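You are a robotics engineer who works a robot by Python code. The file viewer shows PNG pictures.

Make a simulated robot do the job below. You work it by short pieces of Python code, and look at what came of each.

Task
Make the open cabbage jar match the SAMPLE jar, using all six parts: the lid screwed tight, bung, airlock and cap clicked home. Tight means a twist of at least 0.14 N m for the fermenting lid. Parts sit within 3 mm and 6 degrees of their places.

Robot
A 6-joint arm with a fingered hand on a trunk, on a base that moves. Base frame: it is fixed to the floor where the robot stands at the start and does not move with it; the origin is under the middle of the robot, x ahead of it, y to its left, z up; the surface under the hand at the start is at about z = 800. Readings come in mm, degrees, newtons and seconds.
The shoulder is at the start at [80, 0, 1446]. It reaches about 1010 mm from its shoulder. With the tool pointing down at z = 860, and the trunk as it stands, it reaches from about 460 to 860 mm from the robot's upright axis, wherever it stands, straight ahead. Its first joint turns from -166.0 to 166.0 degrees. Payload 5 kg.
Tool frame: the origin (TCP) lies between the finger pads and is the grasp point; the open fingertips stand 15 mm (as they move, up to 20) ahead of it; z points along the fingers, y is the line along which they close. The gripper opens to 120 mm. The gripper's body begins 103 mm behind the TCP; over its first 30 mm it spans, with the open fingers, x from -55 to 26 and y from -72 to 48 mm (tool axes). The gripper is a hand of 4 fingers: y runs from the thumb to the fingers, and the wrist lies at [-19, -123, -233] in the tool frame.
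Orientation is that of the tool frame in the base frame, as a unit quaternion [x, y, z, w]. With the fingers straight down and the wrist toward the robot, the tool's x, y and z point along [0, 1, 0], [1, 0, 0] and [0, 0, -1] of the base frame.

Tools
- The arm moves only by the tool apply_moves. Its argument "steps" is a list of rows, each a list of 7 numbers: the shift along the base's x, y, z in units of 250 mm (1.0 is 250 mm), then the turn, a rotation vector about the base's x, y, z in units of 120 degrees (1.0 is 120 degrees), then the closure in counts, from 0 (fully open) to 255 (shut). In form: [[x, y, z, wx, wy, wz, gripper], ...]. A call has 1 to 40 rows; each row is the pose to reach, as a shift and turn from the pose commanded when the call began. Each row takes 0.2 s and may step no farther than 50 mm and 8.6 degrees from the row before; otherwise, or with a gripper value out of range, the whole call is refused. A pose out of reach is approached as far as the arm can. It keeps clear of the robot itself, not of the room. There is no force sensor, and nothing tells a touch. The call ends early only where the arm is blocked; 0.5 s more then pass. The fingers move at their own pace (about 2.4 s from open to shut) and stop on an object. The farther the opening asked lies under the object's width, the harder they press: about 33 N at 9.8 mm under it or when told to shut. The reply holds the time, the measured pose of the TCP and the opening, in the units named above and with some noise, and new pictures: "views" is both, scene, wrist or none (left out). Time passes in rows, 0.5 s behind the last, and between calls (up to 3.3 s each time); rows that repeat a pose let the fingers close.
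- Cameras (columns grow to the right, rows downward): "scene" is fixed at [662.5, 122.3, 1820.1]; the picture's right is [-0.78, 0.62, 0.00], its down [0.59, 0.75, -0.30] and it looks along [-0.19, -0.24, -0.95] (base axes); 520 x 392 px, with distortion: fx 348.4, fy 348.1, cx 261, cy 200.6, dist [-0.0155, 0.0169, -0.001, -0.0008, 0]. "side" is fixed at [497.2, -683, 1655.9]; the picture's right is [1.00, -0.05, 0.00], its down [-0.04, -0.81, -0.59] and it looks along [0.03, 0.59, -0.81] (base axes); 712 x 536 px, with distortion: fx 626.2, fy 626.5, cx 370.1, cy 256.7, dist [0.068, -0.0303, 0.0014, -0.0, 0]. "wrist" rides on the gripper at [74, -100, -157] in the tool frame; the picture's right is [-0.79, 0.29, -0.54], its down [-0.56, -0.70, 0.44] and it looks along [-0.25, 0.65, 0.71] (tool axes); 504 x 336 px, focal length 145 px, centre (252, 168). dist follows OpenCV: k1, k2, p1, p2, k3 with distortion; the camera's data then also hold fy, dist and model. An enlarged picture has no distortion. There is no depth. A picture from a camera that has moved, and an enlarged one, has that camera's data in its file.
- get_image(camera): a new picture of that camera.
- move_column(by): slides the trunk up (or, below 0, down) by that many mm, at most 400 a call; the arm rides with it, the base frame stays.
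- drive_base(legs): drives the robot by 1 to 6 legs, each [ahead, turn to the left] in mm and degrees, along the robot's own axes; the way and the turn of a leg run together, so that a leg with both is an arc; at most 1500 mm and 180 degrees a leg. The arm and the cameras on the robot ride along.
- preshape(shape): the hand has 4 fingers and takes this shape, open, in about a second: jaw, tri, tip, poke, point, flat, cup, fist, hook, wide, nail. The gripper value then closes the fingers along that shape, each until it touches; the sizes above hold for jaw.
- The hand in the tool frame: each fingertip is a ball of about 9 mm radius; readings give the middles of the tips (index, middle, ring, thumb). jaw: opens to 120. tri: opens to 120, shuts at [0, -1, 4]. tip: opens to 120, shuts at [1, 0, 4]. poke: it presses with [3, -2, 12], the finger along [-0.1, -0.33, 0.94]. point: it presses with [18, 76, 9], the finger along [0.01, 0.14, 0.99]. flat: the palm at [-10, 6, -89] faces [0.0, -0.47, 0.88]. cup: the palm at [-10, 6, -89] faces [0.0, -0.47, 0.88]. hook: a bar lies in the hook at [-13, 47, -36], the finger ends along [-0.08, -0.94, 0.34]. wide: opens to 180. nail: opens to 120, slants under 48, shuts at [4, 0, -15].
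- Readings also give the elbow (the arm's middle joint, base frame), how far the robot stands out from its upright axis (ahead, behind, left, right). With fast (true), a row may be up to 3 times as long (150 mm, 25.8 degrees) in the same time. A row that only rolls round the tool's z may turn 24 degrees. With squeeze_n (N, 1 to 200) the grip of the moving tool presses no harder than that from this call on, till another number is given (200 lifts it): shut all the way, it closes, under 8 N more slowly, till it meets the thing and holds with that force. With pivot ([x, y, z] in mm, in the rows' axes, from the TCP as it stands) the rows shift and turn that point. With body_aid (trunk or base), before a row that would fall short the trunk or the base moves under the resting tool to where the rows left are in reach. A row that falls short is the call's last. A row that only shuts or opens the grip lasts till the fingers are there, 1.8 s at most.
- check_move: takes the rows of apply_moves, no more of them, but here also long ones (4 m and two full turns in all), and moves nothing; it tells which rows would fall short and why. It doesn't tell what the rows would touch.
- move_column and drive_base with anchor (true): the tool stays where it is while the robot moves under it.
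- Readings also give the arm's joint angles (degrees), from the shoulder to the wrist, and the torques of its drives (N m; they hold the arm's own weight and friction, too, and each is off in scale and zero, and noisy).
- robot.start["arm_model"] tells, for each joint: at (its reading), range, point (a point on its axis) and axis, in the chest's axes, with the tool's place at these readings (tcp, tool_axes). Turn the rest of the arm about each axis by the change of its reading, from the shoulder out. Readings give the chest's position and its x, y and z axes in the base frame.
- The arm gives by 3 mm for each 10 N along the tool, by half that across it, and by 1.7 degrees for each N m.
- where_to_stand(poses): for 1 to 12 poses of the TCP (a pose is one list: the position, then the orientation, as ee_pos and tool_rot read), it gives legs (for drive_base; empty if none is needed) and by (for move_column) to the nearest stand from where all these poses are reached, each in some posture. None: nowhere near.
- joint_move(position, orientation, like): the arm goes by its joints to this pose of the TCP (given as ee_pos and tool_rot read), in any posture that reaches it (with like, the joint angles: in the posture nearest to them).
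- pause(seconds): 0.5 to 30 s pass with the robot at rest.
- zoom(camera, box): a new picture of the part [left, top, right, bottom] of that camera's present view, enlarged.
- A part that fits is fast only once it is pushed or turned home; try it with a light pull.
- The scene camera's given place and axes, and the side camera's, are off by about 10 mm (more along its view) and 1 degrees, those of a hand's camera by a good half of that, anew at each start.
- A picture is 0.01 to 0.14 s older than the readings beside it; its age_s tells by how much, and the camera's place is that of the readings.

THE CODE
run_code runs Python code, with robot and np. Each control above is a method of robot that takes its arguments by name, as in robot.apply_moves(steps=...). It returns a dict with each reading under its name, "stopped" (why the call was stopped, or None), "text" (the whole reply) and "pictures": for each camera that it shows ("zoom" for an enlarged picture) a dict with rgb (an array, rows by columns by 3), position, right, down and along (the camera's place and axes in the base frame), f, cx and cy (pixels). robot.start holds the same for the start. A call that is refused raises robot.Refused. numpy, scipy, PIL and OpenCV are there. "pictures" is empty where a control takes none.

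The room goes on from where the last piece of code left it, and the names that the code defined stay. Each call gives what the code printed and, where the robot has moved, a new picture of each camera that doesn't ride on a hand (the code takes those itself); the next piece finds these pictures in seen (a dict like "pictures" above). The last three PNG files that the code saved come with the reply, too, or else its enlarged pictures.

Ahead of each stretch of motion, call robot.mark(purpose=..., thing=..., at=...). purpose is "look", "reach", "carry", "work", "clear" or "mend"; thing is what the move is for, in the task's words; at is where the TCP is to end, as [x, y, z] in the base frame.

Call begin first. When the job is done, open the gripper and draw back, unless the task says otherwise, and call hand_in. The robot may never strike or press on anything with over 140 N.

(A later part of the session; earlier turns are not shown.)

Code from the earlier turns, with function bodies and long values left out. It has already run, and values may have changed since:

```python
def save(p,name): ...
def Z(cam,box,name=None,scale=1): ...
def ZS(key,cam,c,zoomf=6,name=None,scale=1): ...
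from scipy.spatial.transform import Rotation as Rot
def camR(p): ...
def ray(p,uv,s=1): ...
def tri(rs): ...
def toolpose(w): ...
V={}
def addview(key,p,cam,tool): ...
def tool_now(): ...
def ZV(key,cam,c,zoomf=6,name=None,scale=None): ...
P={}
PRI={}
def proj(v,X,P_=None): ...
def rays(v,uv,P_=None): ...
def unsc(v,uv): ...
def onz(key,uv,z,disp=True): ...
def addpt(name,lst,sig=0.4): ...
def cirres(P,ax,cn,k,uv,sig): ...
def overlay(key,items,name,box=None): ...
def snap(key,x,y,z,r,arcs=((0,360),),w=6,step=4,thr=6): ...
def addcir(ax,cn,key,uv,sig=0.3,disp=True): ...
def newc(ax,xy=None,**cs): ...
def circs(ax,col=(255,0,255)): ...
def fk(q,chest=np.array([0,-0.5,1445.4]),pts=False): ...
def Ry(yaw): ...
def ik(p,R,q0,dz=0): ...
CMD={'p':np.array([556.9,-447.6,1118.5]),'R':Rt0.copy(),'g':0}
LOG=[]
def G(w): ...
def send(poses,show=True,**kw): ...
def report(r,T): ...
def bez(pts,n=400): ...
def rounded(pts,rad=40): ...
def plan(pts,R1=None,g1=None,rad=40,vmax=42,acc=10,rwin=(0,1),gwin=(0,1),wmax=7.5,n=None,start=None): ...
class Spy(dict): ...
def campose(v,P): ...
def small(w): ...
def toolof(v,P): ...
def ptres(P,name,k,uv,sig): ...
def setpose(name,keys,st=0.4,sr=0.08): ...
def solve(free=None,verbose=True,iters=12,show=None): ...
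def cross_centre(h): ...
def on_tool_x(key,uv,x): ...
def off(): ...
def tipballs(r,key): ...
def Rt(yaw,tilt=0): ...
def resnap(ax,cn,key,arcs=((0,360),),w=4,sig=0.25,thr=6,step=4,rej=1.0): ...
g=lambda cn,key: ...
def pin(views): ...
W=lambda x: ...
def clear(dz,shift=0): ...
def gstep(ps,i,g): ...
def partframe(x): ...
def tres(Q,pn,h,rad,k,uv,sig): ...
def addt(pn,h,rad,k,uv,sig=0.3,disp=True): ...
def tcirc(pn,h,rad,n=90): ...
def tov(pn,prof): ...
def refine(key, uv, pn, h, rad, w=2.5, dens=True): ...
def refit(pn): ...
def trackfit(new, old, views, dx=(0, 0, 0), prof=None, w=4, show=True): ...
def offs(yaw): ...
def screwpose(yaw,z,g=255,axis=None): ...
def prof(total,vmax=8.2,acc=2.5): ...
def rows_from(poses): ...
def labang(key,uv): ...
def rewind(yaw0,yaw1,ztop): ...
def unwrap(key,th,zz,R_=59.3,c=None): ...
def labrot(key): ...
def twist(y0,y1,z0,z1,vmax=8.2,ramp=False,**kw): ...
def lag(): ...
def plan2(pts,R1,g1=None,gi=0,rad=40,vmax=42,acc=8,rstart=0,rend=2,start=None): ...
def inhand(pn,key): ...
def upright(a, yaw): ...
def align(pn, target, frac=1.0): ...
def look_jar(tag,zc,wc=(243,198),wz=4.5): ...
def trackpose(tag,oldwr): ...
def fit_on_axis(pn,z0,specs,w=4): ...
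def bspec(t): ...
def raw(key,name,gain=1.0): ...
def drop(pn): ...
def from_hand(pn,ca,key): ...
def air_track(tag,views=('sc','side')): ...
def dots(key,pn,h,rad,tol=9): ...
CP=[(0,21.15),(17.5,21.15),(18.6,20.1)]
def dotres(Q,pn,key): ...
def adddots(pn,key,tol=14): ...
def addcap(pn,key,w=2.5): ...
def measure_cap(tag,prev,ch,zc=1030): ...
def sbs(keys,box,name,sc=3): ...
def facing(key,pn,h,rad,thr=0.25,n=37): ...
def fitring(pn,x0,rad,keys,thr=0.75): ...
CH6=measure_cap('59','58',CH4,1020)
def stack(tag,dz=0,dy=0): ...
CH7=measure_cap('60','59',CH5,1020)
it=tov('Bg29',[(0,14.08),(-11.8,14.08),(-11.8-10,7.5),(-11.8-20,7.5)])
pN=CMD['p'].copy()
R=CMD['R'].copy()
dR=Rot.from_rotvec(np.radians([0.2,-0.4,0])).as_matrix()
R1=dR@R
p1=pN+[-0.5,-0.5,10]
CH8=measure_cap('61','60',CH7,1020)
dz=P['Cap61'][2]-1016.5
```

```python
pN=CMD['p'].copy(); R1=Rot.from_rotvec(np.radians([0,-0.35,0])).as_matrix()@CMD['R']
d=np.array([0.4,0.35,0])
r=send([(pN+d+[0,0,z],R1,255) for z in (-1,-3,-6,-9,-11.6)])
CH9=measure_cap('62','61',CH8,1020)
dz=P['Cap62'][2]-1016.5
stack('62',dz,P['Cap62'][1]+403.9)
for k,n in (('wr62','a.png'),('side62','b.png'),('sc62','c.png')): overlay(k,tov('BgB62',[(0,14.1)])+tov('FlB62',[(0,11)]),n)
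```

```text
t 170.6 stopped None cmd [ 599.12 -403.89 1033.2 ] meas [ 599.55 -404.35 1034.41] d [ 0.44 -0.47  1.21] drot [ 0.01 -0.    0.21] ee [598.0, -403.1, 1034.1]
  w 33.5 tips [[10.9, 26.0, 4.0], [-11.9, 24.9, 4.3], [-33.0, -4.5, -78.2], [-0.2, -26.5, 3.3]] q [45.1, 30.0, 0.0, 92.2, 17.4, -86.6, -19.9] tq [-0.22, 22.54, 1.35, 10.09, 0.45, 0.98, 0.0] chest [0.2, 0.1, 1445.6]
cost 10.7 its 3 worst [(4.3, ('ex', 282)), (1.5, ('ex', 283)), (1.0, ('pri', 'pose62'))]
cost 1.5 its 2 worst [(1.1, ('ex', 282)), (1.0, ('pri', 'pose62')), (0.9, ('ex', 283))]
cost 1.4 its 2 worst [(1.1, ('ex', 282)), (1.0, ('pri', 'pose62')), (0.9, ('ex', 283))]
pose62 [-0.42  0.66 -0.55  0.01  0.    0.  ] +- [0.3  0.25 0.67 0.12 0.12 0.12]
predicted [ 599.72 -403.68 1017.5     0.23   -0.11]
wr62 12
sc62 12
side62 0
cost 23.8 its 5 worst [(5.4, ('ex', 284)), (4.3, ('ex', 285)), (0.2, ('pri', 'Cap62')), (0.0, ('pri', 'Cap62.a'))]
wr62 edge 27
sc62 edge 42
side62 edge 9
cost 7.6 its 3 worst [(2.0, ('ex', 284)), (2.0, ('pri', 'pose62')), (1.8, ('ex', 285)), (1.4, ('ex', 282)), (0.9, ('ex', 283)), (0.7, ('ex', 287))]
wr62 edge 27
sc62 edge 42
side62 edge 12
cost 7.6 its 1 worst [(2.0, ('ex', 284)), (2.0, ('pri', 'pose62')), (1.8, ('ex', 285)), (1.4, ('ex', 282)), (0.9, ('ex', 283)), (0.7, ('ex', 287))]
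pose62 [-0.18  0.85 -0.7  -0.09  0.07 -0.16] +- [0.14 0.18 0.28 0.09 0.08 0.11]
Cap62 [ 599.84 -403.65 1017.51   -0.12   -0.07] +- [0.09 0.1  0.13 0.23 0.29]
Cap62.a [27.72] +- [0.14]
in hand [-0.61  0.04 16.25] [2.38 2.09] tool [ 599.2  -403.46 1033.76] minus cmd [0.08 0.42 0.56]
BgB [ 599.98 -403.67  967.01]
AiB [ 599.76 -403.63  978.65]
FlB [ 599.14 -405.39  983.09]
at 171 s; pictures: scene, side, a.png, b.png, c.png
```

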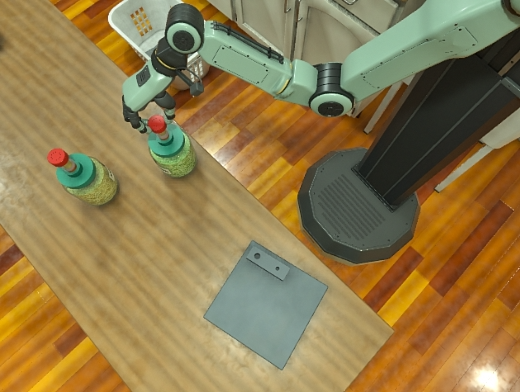

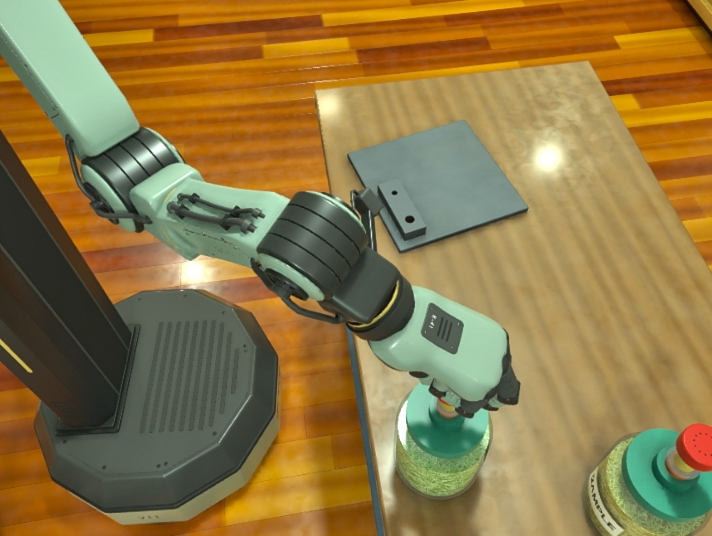

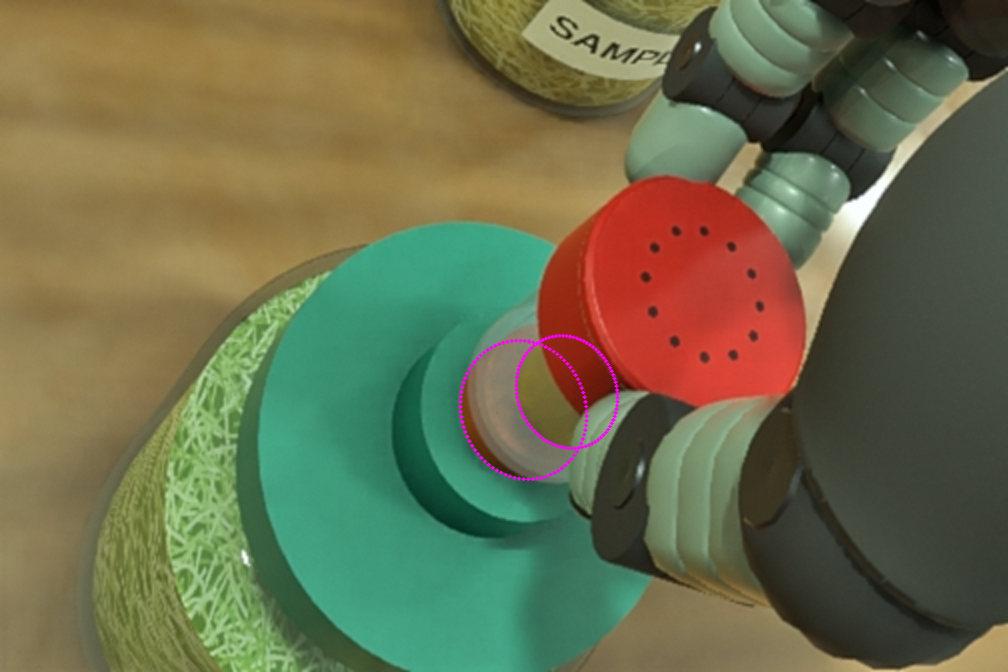

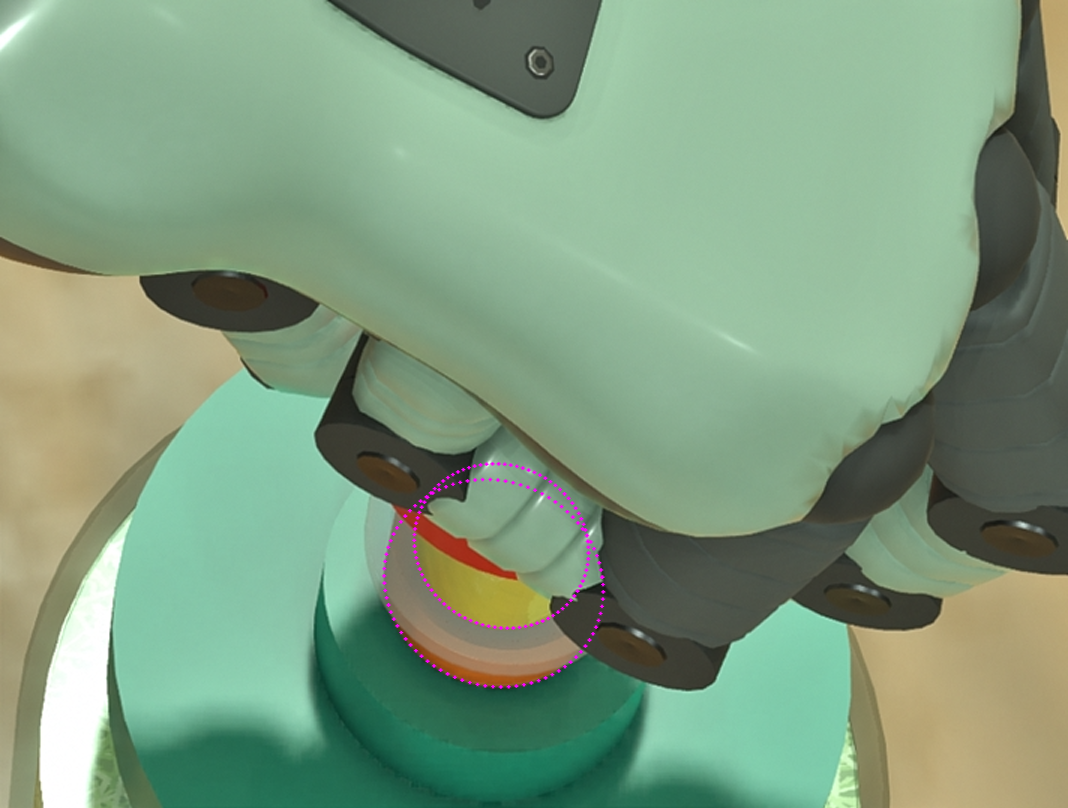

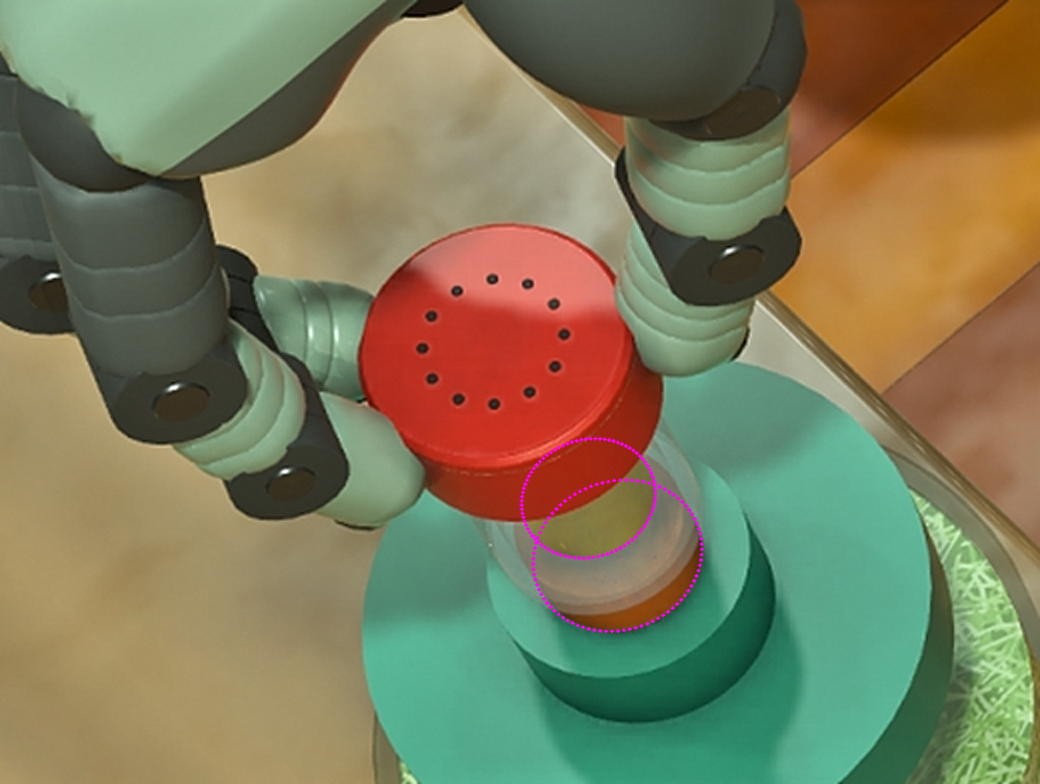

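```python
pN=CMD['p'].copy()+[0.2,-0.25,0]; R=CMD['R'].copy()
robot.mark(purpose='mend',thing='bung',at=[float(pN[0]),float(pN[1]),1031.5])
r=send([(np.r_[pN[:2],z],R,255) for z in (1031,1028.5,1026,1023)])
CH10=measure_cap('63','62',CH6,1020)
stack('63')
sbs(['sc57','sc63'],(225,215,400,375),'a.png',3.5)
sbs(['side57','side63'],(200,330,470,536),'b.png',2.4)
overlay('wr63',tov('Cap63',CP)+tov('BgB63',[(0,14.1)])+tov('FlB63',[(0,11)]),'c.png')
```

```text
t 172.0 stopped None cmd [ 599.32 -404.14 1023.  ] meas [ 599.74 -404.72 1031.37] d [ 0.42 -0.58  8.37] drot [-0.33 -0.28  0.17] ee [598.4, -403.6, 1032.5]
  w 33.9 tips [[11.1, 25.5, 4.9], [-10.7, 24.9, 3.2], [-33.0, -4.5, -78.2], [-0.7, -27.2, 3.1]] q [45.1, 29.8, 0.0, 91.8, 17.5, -85.6, -20.1] tq [1.11, 14.43, 2.16, 5.25, -0.53, -0.05, -0.12] chest [-0.8, 0.1, 1445.4]
cost 11.6 its 3 worst [(4.5, ('ex', 298)), (1.4, ('ex', 299)), (0.9, ('pri', 'pose63'))]
cost 1.5 its 2 worst [(1.2, ('ex', 298)), (1.0, ('pri', 'pose63')), (0.8, ('ex', 299))]
cost 1.4 its 1 worst [(1.2, ('ex', 298)), (1.0, ('pri', 'pose63')), (0.8, ('ex', 299))]
pose63 [-0.01  0.93 -0.15  0.02 -0.01  0.  ] +- [0.3  0.25 0.66 0.12 0.12 0.12]
predicted [ 600.43 -403.89 1016.08    0.1    -0.41]
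wr63 12
sc63 12
side63 0
cost 7.2 its 3 worst [(2.9, ('ex', 300)), (2.5, ('ex', 301)), (0.2, ('pri', 'Cap63')), (0.1, ('pri', 'Cap63.a'))]
wr63 edge 27
sc63 edge 45
side63 edge 12
cost 3.8 its 2 worst [(1.4, ('ex', 304)), (1.4, ('ex', 298)), (1.3, ('pri', 'pose63')), (0.8, ('ex', 302)), (0.8, ('ex', 300)), (0.7, ('ex', 303))]
wr63 edge 27
sc63 edge 45
side63 edge 12
cost 2.8 its 2 worst [(1.4, ('ex', 298)), (1.3, ('pri', 'pose63')), (0.8, ('ex', 302)), (0.7, ('ex', 300)), (0.7, ('ex', 303)), (0.5, ('ex', 301))]
pose63 [-0.09  1.09 -0.14 -0.06 -0.05 -0.01] +- [0.14 0.18 0.28 0.09 0.08 0.11]
Cap63 [ 599.94 -403.67 1016.27    0.2    -0.06] +- [0.09 0.1  0.13 0.23 0.28]
Cap63.a [-0.95] +- [0.14]
in hand [-0.5  -0.4  14.95] [1.92 2.66] tool [ 599.65 -403.63 1031.23] minus cmd [0.33 0.51 8.23]
BgB [ 600.04 -403.61  965.83]
AiB [ 599.88 -403.62  977.34]
FlB [ 599.26 -405.44  981.79]
at 172 s; pictures: scene, side, a.png, b.png, c.png
```

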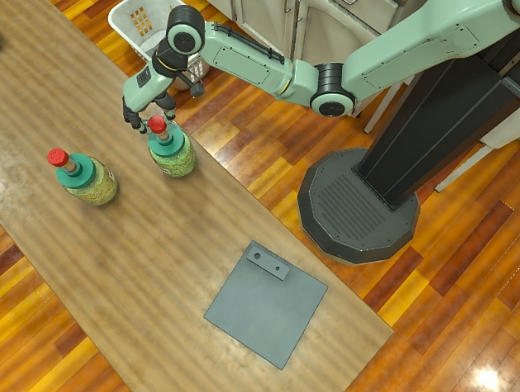

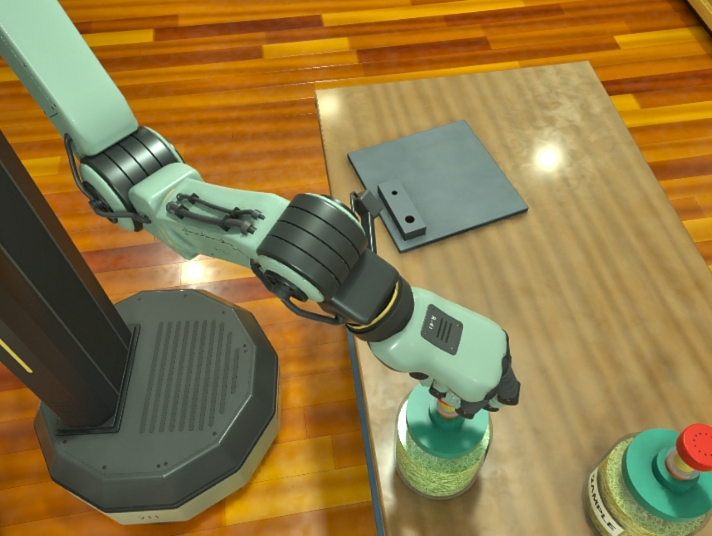

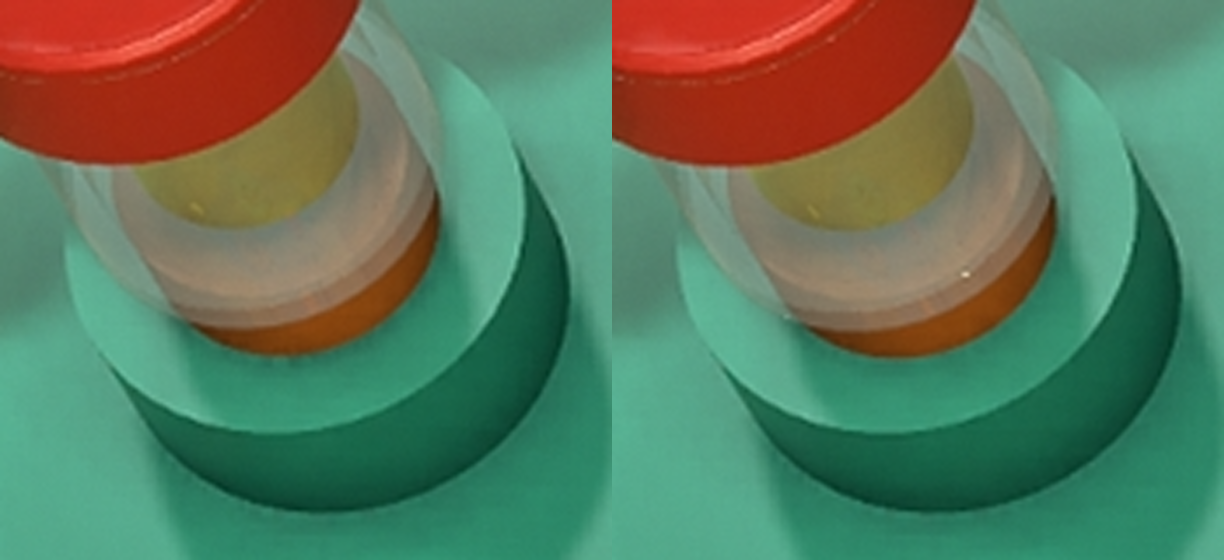

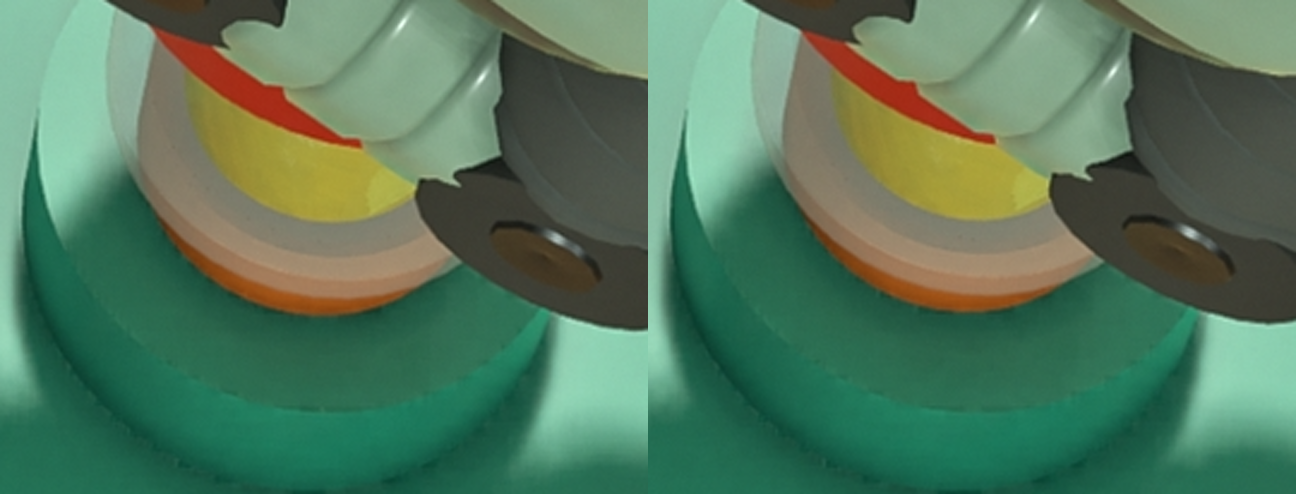

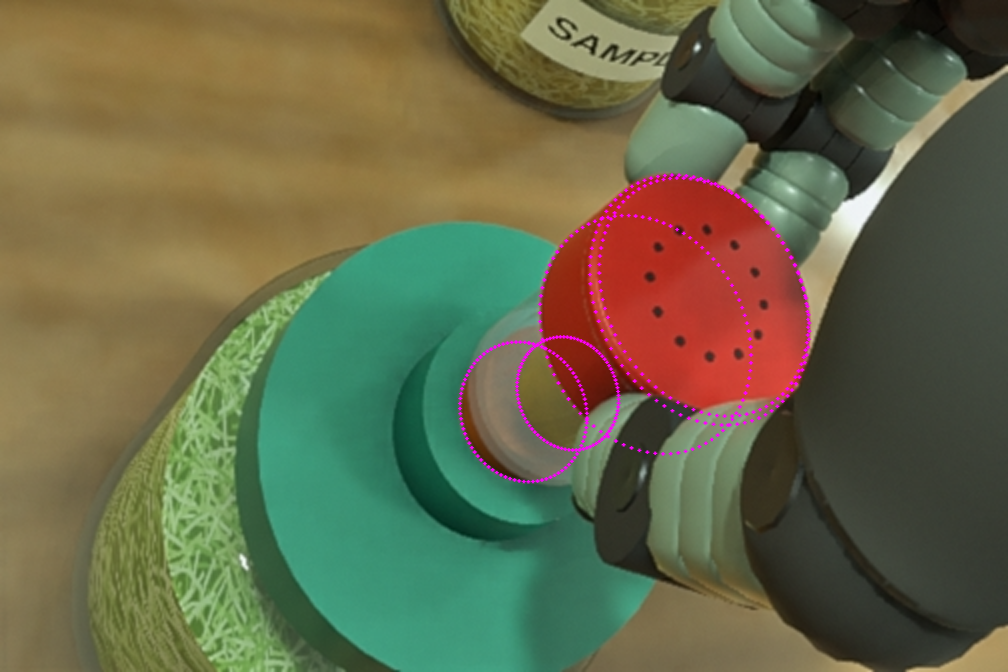

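```python
import io,contextlib
def ring2(name,tag,x0,rad,thr=0.6,cams=('sc','side')):
    pn=name+'2_'+tag
    with contextlib.redirect_stdout(io.StringIO()): fitring(pn,x0,rad,[c+tag for c in cams if c+tag in V],thr)
    return P[pn][:3]
for tag,dz in (('34',0),('35j',0),('38',0),('40',0),('41',0),('42',0),('43j',0),('46',0),('49',0),('50j',0),('54',0),('55',0),('56',0),('57',0),('58',2.8),('59',0),('60',1.5),('62',1),('63',0)):
    if 'sc'+tag not in V: print(tag,'none'); continue
    try:
        a=ring2('Boss',tag,[600.13,-403.93,965.9,0,0],22.0); b=ring2('Bg',tag,[600.1,-403.9,966.1+dz,0,0],14.1,0.75)
        print(tag,'boss',a,'bung',b,'diff',b-a)
    except Exception as e: print(tag,e)
```

```text
34 boss [ 600.09 -403.9   965.66] bung [ 600.1  -403.91  966.05] diff [ 0.01 -0.01  0.39]
35j boss [ 600.09 -403.89  965.67] bung [ 600.1  -403.89  966.1 ] diff [0.01 0.   0.42]
38 boss [ 600.19 -403.85  965.46] bung [ 600.19 -403.85  965.9 ] diff [0.   0.   0.45]
40 boss [ 600.12 -403.88  965.64] bung [ 600.12 -403.89  966.06] diff [ 0.01 -0.01  0.42]
41 boss [ 600.15 -403.93  965.57] bung [ 600.15 -403.92  965.98] diff [-0.    0.01  0.41]
42 boss [ 600.12 -403.95  965.62] bung [ 600.17 -403.96  966.02] diff [ 0.04 -0.01  0.4 ]
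43j boss [ 600.12 -403.88  965.63] bung [ 600.13 -403.88  966.07] diff [ 0.01 -0.    0.44]
46 boss [ 600.09 -403.91  965.56] bung [ 600.13 -403.93  965.96] diff [ 0.03 -0.02  0.4 ]
49 boss [ 600.1  -403.92  965.61] bung [ 600.12 -403.93  966.01] diff [ 0.02 -0.01  0.4 ]
50j boss [ 600.1  -403.92  965.61] bung [ 600.12 -403.93  966.01] diff [ 0.02 -0.02  0.4 ]
54 boss [ 600.09 -403.92  965.56] bung [ 600.13 -403.93  965.96] diff [ 0.04 -0.01  0.4 ]
55 boss [ 600.12 -403.93  965.58] bung [ 600.11 -403.93  966.  ] diff [-0.01  0.    0.42]
56 boss [ 600.09 -403.93  965.61] bung [ 600.12 -403.94  966.  ] diff [ 0.03 -0.02  0.39]
57 boss [ 600.1  -403.92  965.59] bung [ 600.11 -403.93  965.96] diff [ 0.01 -0.01  0.37]
58 boss [ 600.1  -403.92  965.63] bung [ 600.06 -403.49  968.76] diff [-0.04  0.43  3.13]
59 boss [ 600.11 -403.9   965.59] bung [ 599.93 -403.51  965.8 ] diff [-0.18  0.39  0.22]
60 boss [ 600.1  -403.92  965.62] bung [ 600.21 -403.54  967.51] diff [0.11 0.38 1.88]
62 boss [ 600.1  -403.92  965.61] bung [ 599.85 -403.62  967.01] diff [-0.26  0.3   1.39]
63 boss [ 600.12 -403.95  965.58] bung [ 599.94 -403.58  965.81] diff [-0.17  0.37  0.23]
at 172 s; pictures: none, as the robot has not moved
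```

```python
for tag,dz in (('31',3.3),('32',1.0),('33',1.2)):
    if 'sc'+tag in V:
        a=ring2('Boss',tag,[600.13,-403.93,965.6,0,0],22.0); b=ring2('Bg',tag,[600.3,-404.0,966.0+dz,0,0],14.1,0.75); print(tag,'boss',a,'bung',b,'diff',b-a)
AM=robot.start['arm_model']; print(AM)
```

```text
31 boss [ 600.11 -403.89  965.71] bung [ 599.91 -403.94  969.28] diff [-0.2  -0.06  3.57]
32 boss [ 600.04 -403.85  965.74] bung [ 600.12 -404.34  967.44] diff [ 0.08 -0.48  1.7 ]
33 boss [ 600.09 -403.88  965.7 ] bung [ 600.42 -404.12  967.24] diff [ 0.33 -0.24  1.55]
{'at': [52.84, 41.46, 0.0, 87.83, 29.46, -102.97, -39.27], 'range': [[-164.0, 164.0], [-66.0, 124.0], [0.0, 0.0], [2.0, 147.0], [-164.0, 164.0], [-115.0, 115.0], [-172.0, 172.0]], 'point': [[79.9, 0.3, 105.1], [79.9, 0.2, 0.1], [128.7, -64.2, -91.4], [260.3, -237.7, -279.3], [325.9, -324.3, -240.4], [434.0, -466.9, -94.0], [476.1, -466.9, -149.9]], 'axis': [[0.0001, -0.0002, -1.0], [-0.7969, -0.6041, 0.0], [0.0, 0.0, 0.0], [-0.7969, -0.6041, 0.0], [0.4675, -0.6167, 0.6334], [-0.5057, -0.7742, -0.3806], [0.6017, -0.0004, -0.7987]], 'slides': [False, False, False, False, False, False, False], 'tcp': [556.9, -447.5, -327.0], 'tool_axes': [[0.0001, 1.0, -0.0004], [1.0, -0.0001, -0.0002], [-0.0002, -0.0004, -1.0]]}
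at 172 s; pictures: none, as the robot has not moved
```

```python
def jac(rr,X):
    q=np.array(rr['joint angles']); dq=np.radians(q-np.array(AM['at'])); Rm=np.eye(3); t=np.zeros(3); J=[]
    ch=np.array(rr['chest position']); Ca=np.array(rr['chest axes']).T
    for i in range(7):
        a=np.array(AM['axis'][i],float); p=np.array(AM['point'][i],float)
        if np.linalg.norm(a)<0.5: J.append(np.zeros(6)); continue
        aw=Ca@(Rm@a); pw=ch+Ca@(Rm@p+t); J.append(np.r_[np.cross(aw,(X-pw)/1000),aw])
        Ri=Rot.from_rotvec(a/np.linalg.norm(a)*dq[i]).as_matrix(); t=Rm@(p-Ri@p)+t; Rm=Rm@Ri
    return np.array(J), ch+Ca@(Rm@np.array(AM['tcp'])+t)
byt={rr['t']:(c,rr,T) for c,rr,T in LOG}
X=np.array([600.1,-403.9,966.])
sg=np.array([0.35,0.35,1e3,0.35,0.08,0.07,0.05])
def wrench(t,base):
    rr=byt[t][1]; J,tcp=jac(rr,X); d=np.array(rr['joint torques'])-np.mean([byt[b][1]['joint torques'] for b in base],0)
    A=J/sg[:,None]; W=np.diag([1/10,1/10,1/30,1/0.3,1/0.3,1/0.1]); H=A.T@A+W@W; w=np.linalg.solve(H,A.T@(d/sg))
    return w,np.sqrt(np.diag(np.linalg.inv(H)))
b1=[162.5,161.6,165.5,168.4,169.4]; b0=[122.3,123.8,125.7,130.7]
print(jac(byt[172.0][1],X)[1])
for t,b,nm in ((104.3,[100.0,101.7],'bung pinch'),(109.4,[107.5],'thumb'),(127.7,b0,'airlock press'),(129.0,b0,'airlock pull'),(163.5,b1,'cap rest'),(164.5,b1,'cap press'),(166.8,b1,'press 59'),(170.6,b1,'rest 62'),(172.0,b1,'press 63')):
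    w,s=wrench(t,b); print(nm,'F',w[:3].round(1),'M',w[3:].round(2))
print(s)
print(robot.get_image(camera='side').keys())
```

```text
[ 600.14 -405.06 1031.67]
bung pinch F [  2.5  -3.5 -11.1] M [ 0.17  0.05 -0.05]
thumb F [  0.8  -0.6 -13.6] M [ 0.13  0.58 -0.1 ]
airlock press F [  1.8   1.  -11.1] M [-0.    0.28 -0.06]
airlock pull F [0.2 0.3 6.7] M [ 0.06 -0.05  0.04]
cap rest F [-0.3 -0.2 -3.4] M [-0.   -0.25  0.01]
cap press F [  0.1  -0.1 -10.9] M [ 0.05 -0.05  0.04]
press 59 F [  0.3   1.  -14.5] M [-0.21 -0.03  0.01]
rest 62 F [ 0.6  0.6 -2.6] M [-0.16  0.12 -0.07]
press 63 F [  0.1  -1.  -15.4] M [ 0.03 -0.33 -0.08]
[0.77 0.59 0.6  0.16 0.21 0.08]
dict_keys(['stopped', 'text', 'taken', 'pictures'])
at 172 s; pictures: none, as the robot has not moved
```

```python
pN=CMD['p'].copy(); R=CMD['R'].copy()
r=send([(np.r_[pN[:2],z],R,255) for z in (1026,1029,1031.8)])
def seat(tag,dz=0.4):
    a=ring2('Boss',tag,[600.13,-403.93,965.6,0,0],22.0); b=ring2('Bg',tag,[600.1,-403.9,966.0+dz,0,0],14.1,0.75); print(tag,'bung against its clicked place',(b-a-[0.01,-0.01,0.40]).round(2))
with contextlib.redirect_stdout(io.StringIO()): CH11=measure_cap('64','63',CH9,1020)
print(P['Cap64'],P['Cap64.a'],CH11[0],toolof(V['wr64'],P)[1]-CMD['p']); seat('64')
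byt={rr['t']:(c,rr,T) for c,rr,T in LOG}; print(wrench(r['t'],b1)[0])
sbs(['sc57','sc64'],(225,215,400,375),'a.png',3.5)
```

```text
t 173.1 stopped None cmd [ 599.32 -404.14 1031.8 ] meas [ 600.24 -404.61 1032.99] d [ 0.92 -0.47  1.19] drot [-0.02  0.06  0.23] ee [598.9, -404.5, 1033.3]
  w 33.9 tips [[11.1, 25.5, 4.9], [-10.7, 24.9, 3.2], [-33.0, -4.5, -78.2], [-0.2, -27.0, 3.2]] q [45.0, 30.1, 0.0, 91.8, 17.4, -86.4, -19.9] tq [0.49, 23.3, 1.65, 9.6, 0.51, 1.3, -0.04] chest [-0.5, -0.5, 1445.5]
[ 600.2  -404.07 1016.43    0.55    0.11] [28.81] [-0.48 -0.42 15.9 ] [ 0.65 -0.02  0.54]
64 bung against its clicked place [-0.07  0.31 -0.06]
[ 1.31 -0.77 -2.76  0.04  0.03  0.02]
at 173 s; pictures: scene, side, a.png
```

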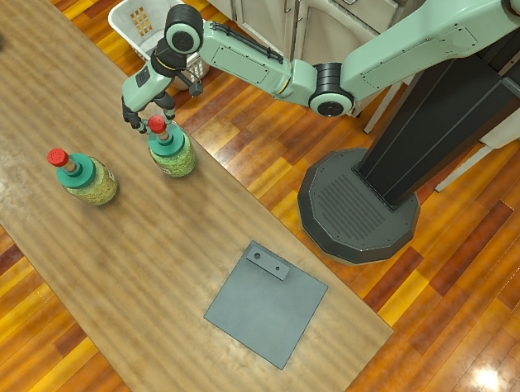

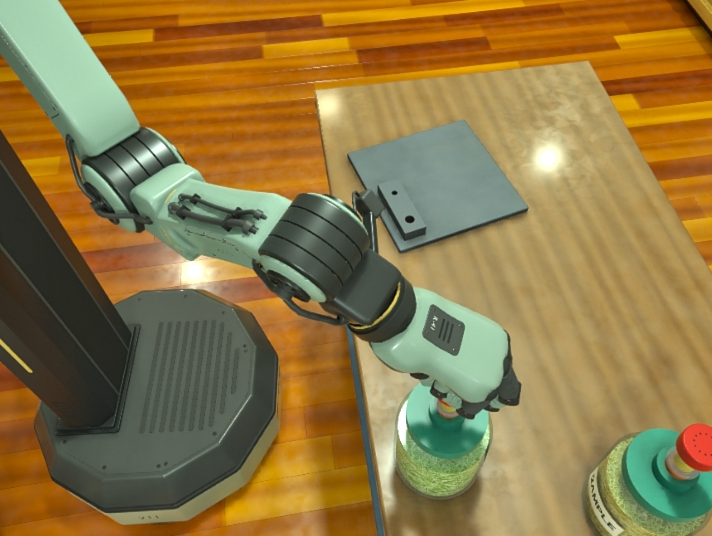

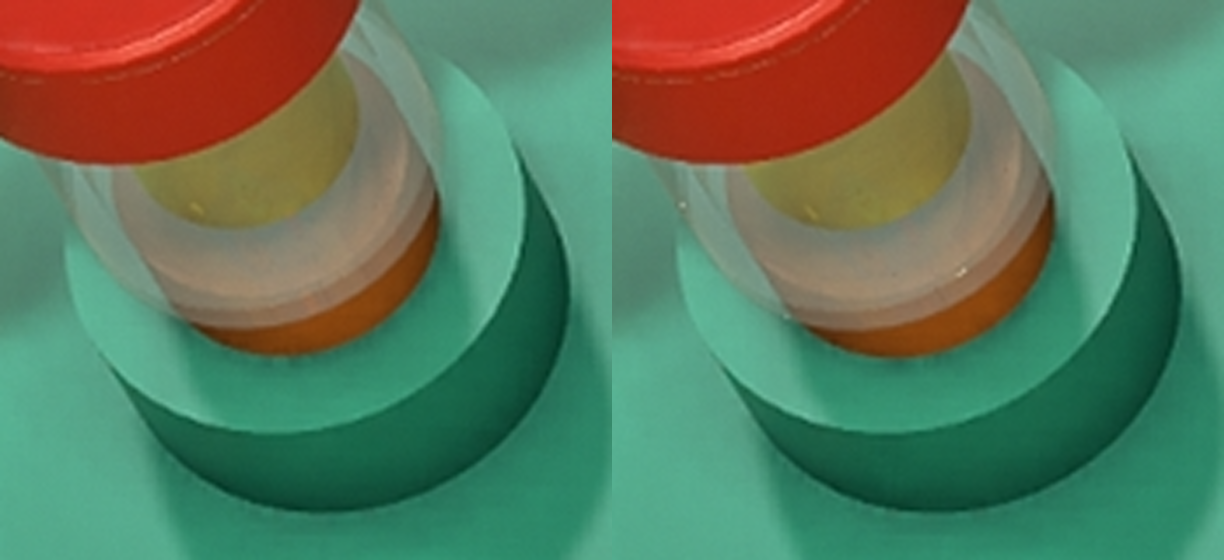

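```python
for t in (107.5,109.4):
    c,rr,T=byt[t]; print(t,c['p'],c['R'].round(3),c['g'],rr['fingertips'])
    k='wr33' if t==107.5 else 'wr34'; Rr,tt=toolof(V[k],P); print('thumb',Rr@np.array(rr['fingertips'][3])+tt,'tool',tt)
rr=byt[109.4][1]
overlay('sc34',tipballs(rr,'wr34')[3:]+tov('Bg34',[(0,14.08),(0,5.85)]),'a.png'); overlay('side34',tipballs(rr,'wr34')[3:]+tov('Bg34',[(0,14.08),(0,5.85)]),'b.png'); overlay('wr34',tipballs(rr,'wr34')[3:]+tov('Bg34',[(0,14.08),(0,5.85)]),'c.png')
```

```text
107.5 [ 628.36 -415.22 1000.2 ] [[ 0.34  0.94 -0.  ]
 [ 0.94 -0.34  0.  ]
 [-0.   -0.   -1.  ]] 170.00000000000003 [[10.4, 27.4, 3.9], [-11.9, 28.6, 4.7], [-32.9, -9.7, -65.7], [-0.2, -30.5, 2.4]]
thumb [ 599.71 -405.64  997.32] tool [ 628.47 -415.79  999.7 ]
109.4 [ 629.56 -414.62  984.2 ] [[ 0.34  0.94 -0.  ]
 [ 0.94 -0.34  0.  ]
 [-0.   -0.   -1.  ]] 170.00000000000003 [[10.4, 27.4, 3.9], [-11.9, 28.6, 4.7], [-32.9, -9.7, -65.7], [-1.6, -29.4, 3.9]]
thumb [ 603.2  -406.19  988.06] tool [ 631.41 -414.67  991.9 ]
at 173 s; pictures: a.png, b.png, c.png
```

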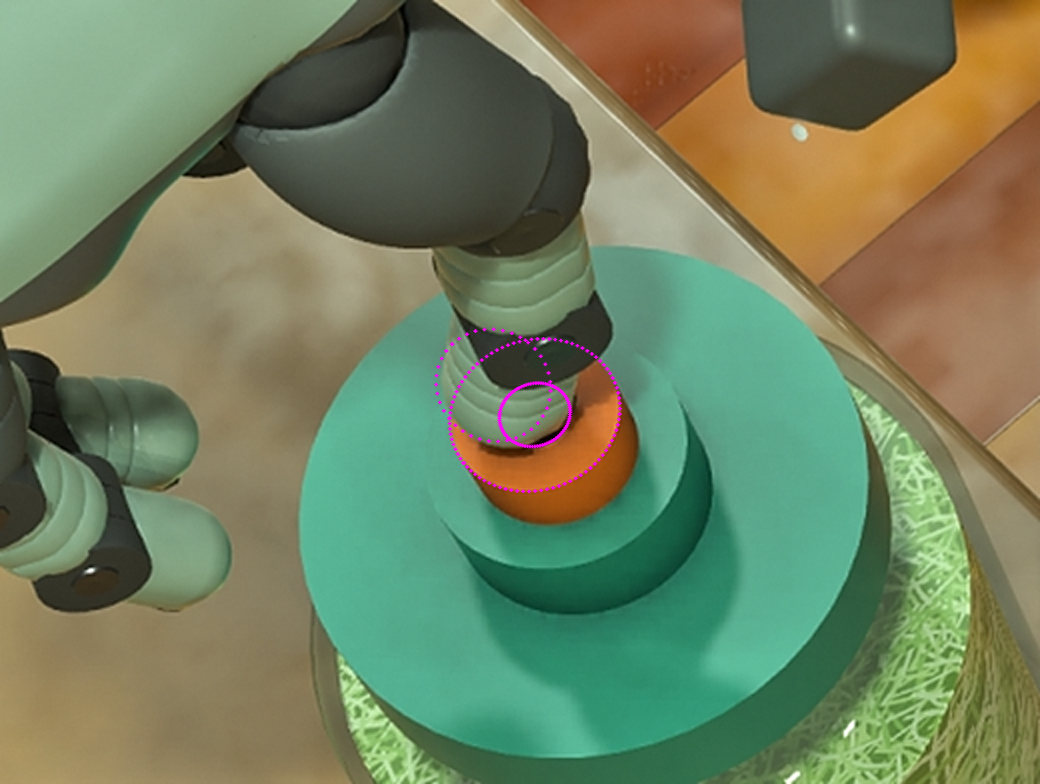

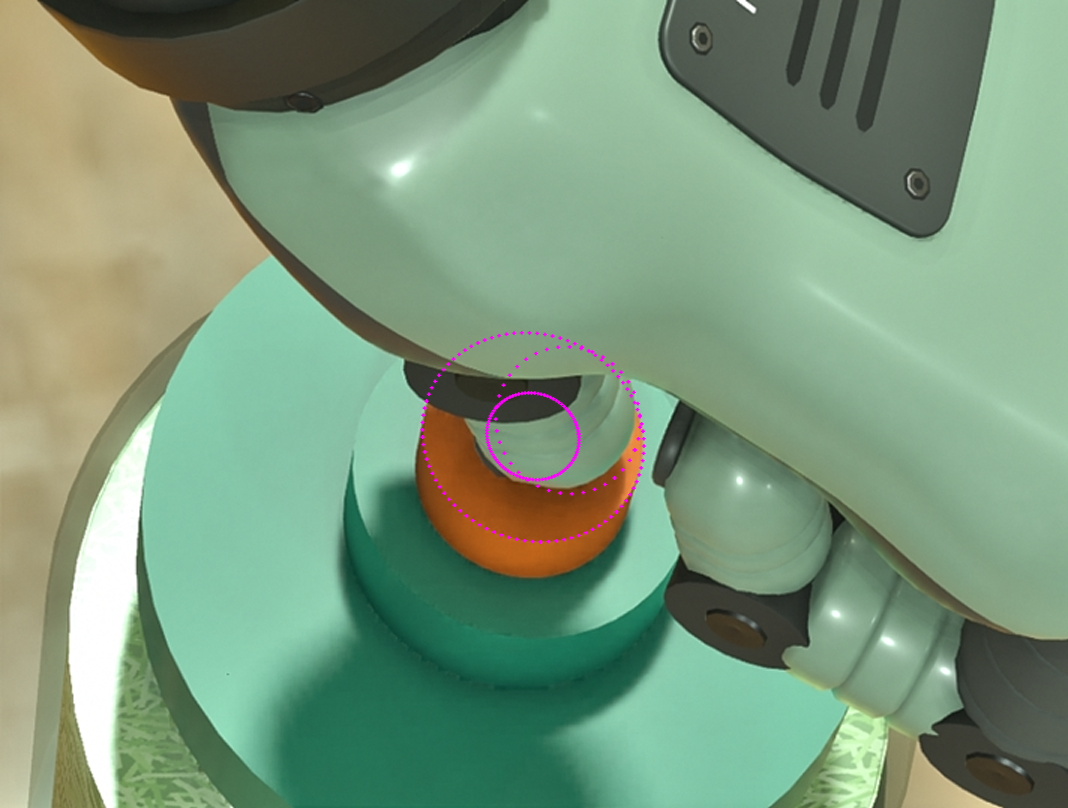

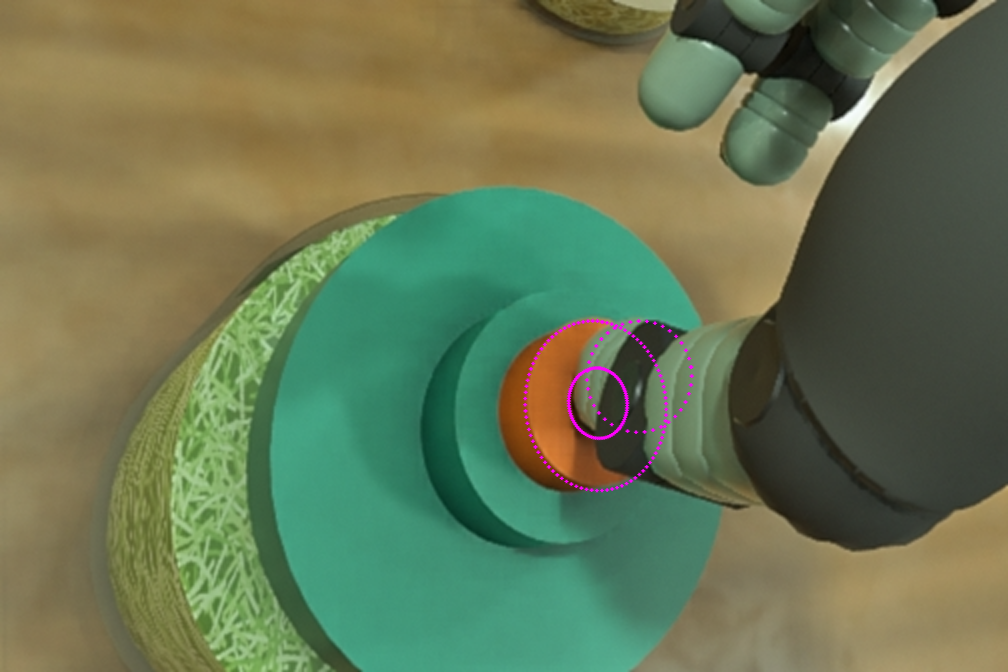

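```python
pN=CMD['p'].copy()+[0,0.1,0]; R1=Rot.from_rotvec(np.radians([-0.4,0,0])).as_matrix()@CMD['R']
robot.mark(purpose='mend',thing='bung',at=[float(pN[0]),float(pN[1]),1033.8])
r=send([(np.r_[pN[:2],z],R1,255) for z in (1035,1038.5,1040.5,1040,1037.5,1035,1033.3)])
with contextlib.redirect_stdout(io.StringIO()): CH12=measure_cap('65','64',CH9,1020)
print(P['Cap65'],P['Cap65.a'],CH12[0],toolof(V['wr65'],P)[1]-CMD['p']); seat('65',1.0)
byt={rr['t']:(c,rr,T) for c,rr,T in LOG}; print(wrench(r['t'],b1)[0])
sbs(['sc57','sc65'],(225,215,400,375),'a.png',3.5)
```

```text
t 174.8 stopped None cmd [ 599.32 -404.04 1033.3 ] meas [ 599.08 -402.88 1034.35] d [-0.23  1.15  1.05] drot [0.4  0.06 0.21] ee [600.3, -404.8, 1033.3]
  w 32.3 tips [[11.1, 25.5, 4.9], [-10.7, 24.9, 3.2], [-33.0, -4.5, -78.2], [0.9, -26.9, 3.8]] q [45.0, 30.1, 0.0, 92.1, 17.4, -86.5, -19.9] tq [0.35, 23.08, 1.51, 9.88, 0.67, 0.97, -0.04] chest [-0.4, -0.6, 1445.6]
[ 600.21 -403.46 1017.57   -0.3    -0.38] [27.21] [-0.12 -0.3  16.19] [0.41 0.2  0.45]
65 bung against its clicked place [0.36 0.23 0.97]
[ 0.11  0.47 -1.89 -0.04 -0.03  0.04]
at 175 s; pictures: scene, side, a.png
```

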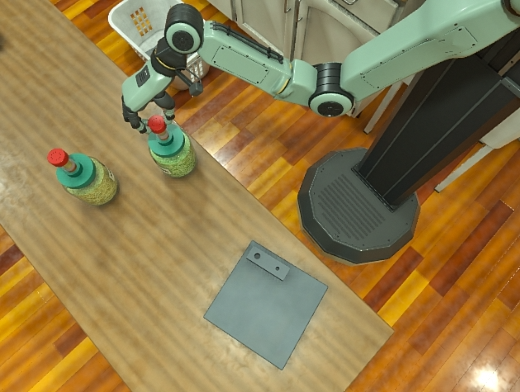

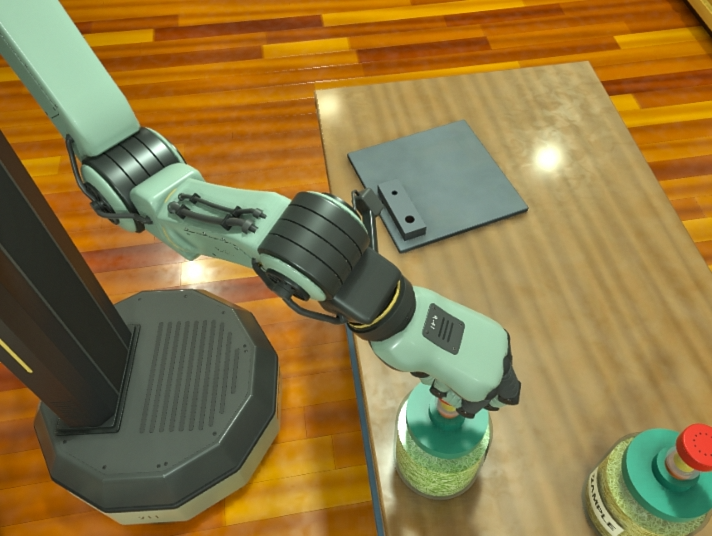

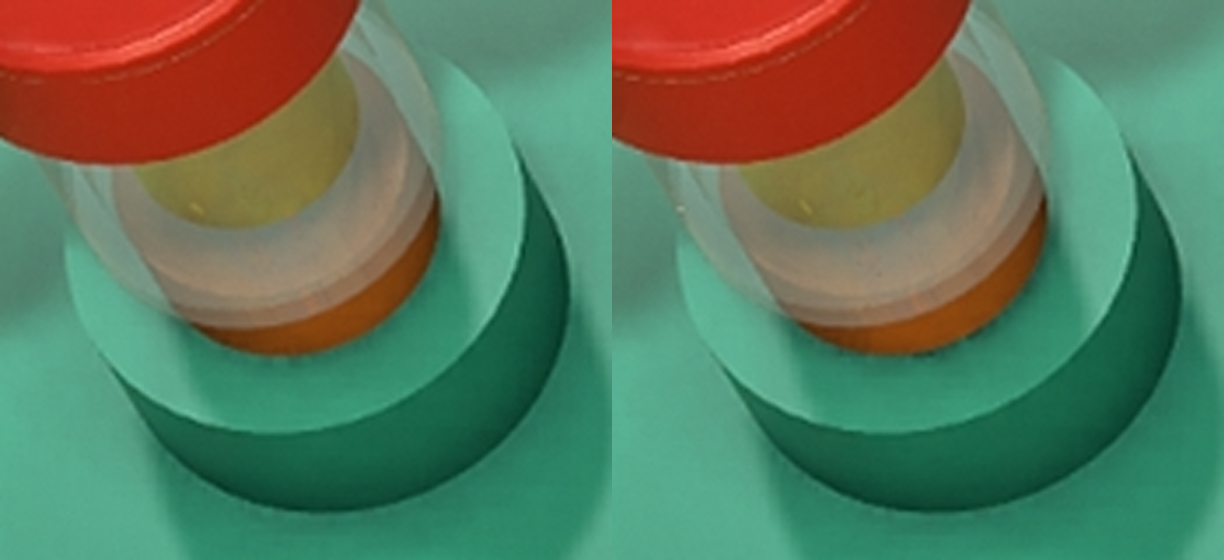

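```python
p,R=CMD['p'].copy(),CMD['R'].copy(); R1=Ry(-20); g=G(48)
p1=np.array([600.1,-403.9,0])-R1@np.array([0,-37.0,0]); p1[2]=1056; p1[:2]-=[0.4,0.0]
robot.mark(purpose='mend',thing='bung',at=[float(x) for x in p1])
ps=[(p,R,g)]+plan([p+[0,0,27],p1+[0,0,4],p1],R1,g,rad=8,vmax=14,acc=5,rwin=(0.35,1),start=(p,R,g))
for q in ps: print(q[0])
r=send(ps)
with contextlib.redirect_stdout(io.StringIO()): 
    look_jar('66',1020,wc=(228,215),wz=4); trackpose('66','wr38')
def freecap(tag,z0=1017.6,a0=27.5):
    pn='Cap'+tag; P[pn]=np.array([600.1,-403.9,z0,0,0.]); PRI[pn]=(P[pn].copy(),np.array([4,4,3,5,5.])); P[pn+'.a']=np.array([a0]); PRI[pn+'.a']=(P[pn+'.a'].copy(),np.array([10.]))
    with contextlib.redirect_stdout(io.StringIO()):
        for k in ('wr','sc','side'): adddots(pn,k+tag)
        solve(free={pn,pn+'.a'},verbose=False)
        for w in (4,2.5):
            for k in ('wr','sc','side'): addcap(pn,k+tag,w)
            solve(free={pn,pn+'.a','pose'+tag},verbose=False)
    Rr,tt=toolof(V['wr'+tag],P); print('cap',P[pn],P[pn+'.a'],'tool',tt,'minus cmd',tt-CMD['p'],'thumb',Rr@np.array(LOG[-1][1]['fingertips'][3])+tt)
freecap('66'); seat('66',1.1)
for k,n in (('wr66','a.png'),('side66','b.png'),('sc66','c.png')): overlay(k,tov('Cap66',[(0,21.15),(18.56,20.1),(18.56,1.0)])+tipballs(r,'wr66')[3:],n)
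```

```text
[ 599.32 -404.04 1033.3 ]
[ 599.32 -404.04 1035.39]
[ 599.32 -404.04 1041.67]
[ 599.32 -404.04 1052.13]
[ 606.54 -406.61 1060.23]
[ 618.59 -410.9  1060.14]
[ 628.44 -414.41 1060.01]
[ 633.86 -416.34 1057.95]
[ 634.47 -416.55 1056.  ]
t 177.7 stopped None cmd [ 634.47 -416.55 1056.  ] meas [ 634.43 -416.14 1056.83] d [-0.04  0.42  0.83] drot [-0.02 -0.17  0.28] ee [634.9, -417.4, 1056.4]
  w 47.7 tips [[11.4, 32.6, 5.1], [-10.3, 32.5, 4.8], [-33.6, -9.0, -66.1], [0.3, -33.5, 3.4]] q [42.3, 36.7, 0.0, 85.2, 13.4, -87.0, -19.0] tq [0.55, 26.08, 1.68, 11.29, 0.44, 1.22, -0.02] chest [-0.1, -0.9, 1445.6]
cap [ 600.31 -403.55 1017.85    0.02    0.07] [27.21] tool [ 634.69 -416.07 1055.97] minus cmd [ 0.23  0.48 -0.03] thumb [ 603.27 -404.48 1052.51]
66 bung against its clicked place [0.23 0.32 1.12]
at 178 s; pictures: scene, side, a.png, b.png, c.png
```

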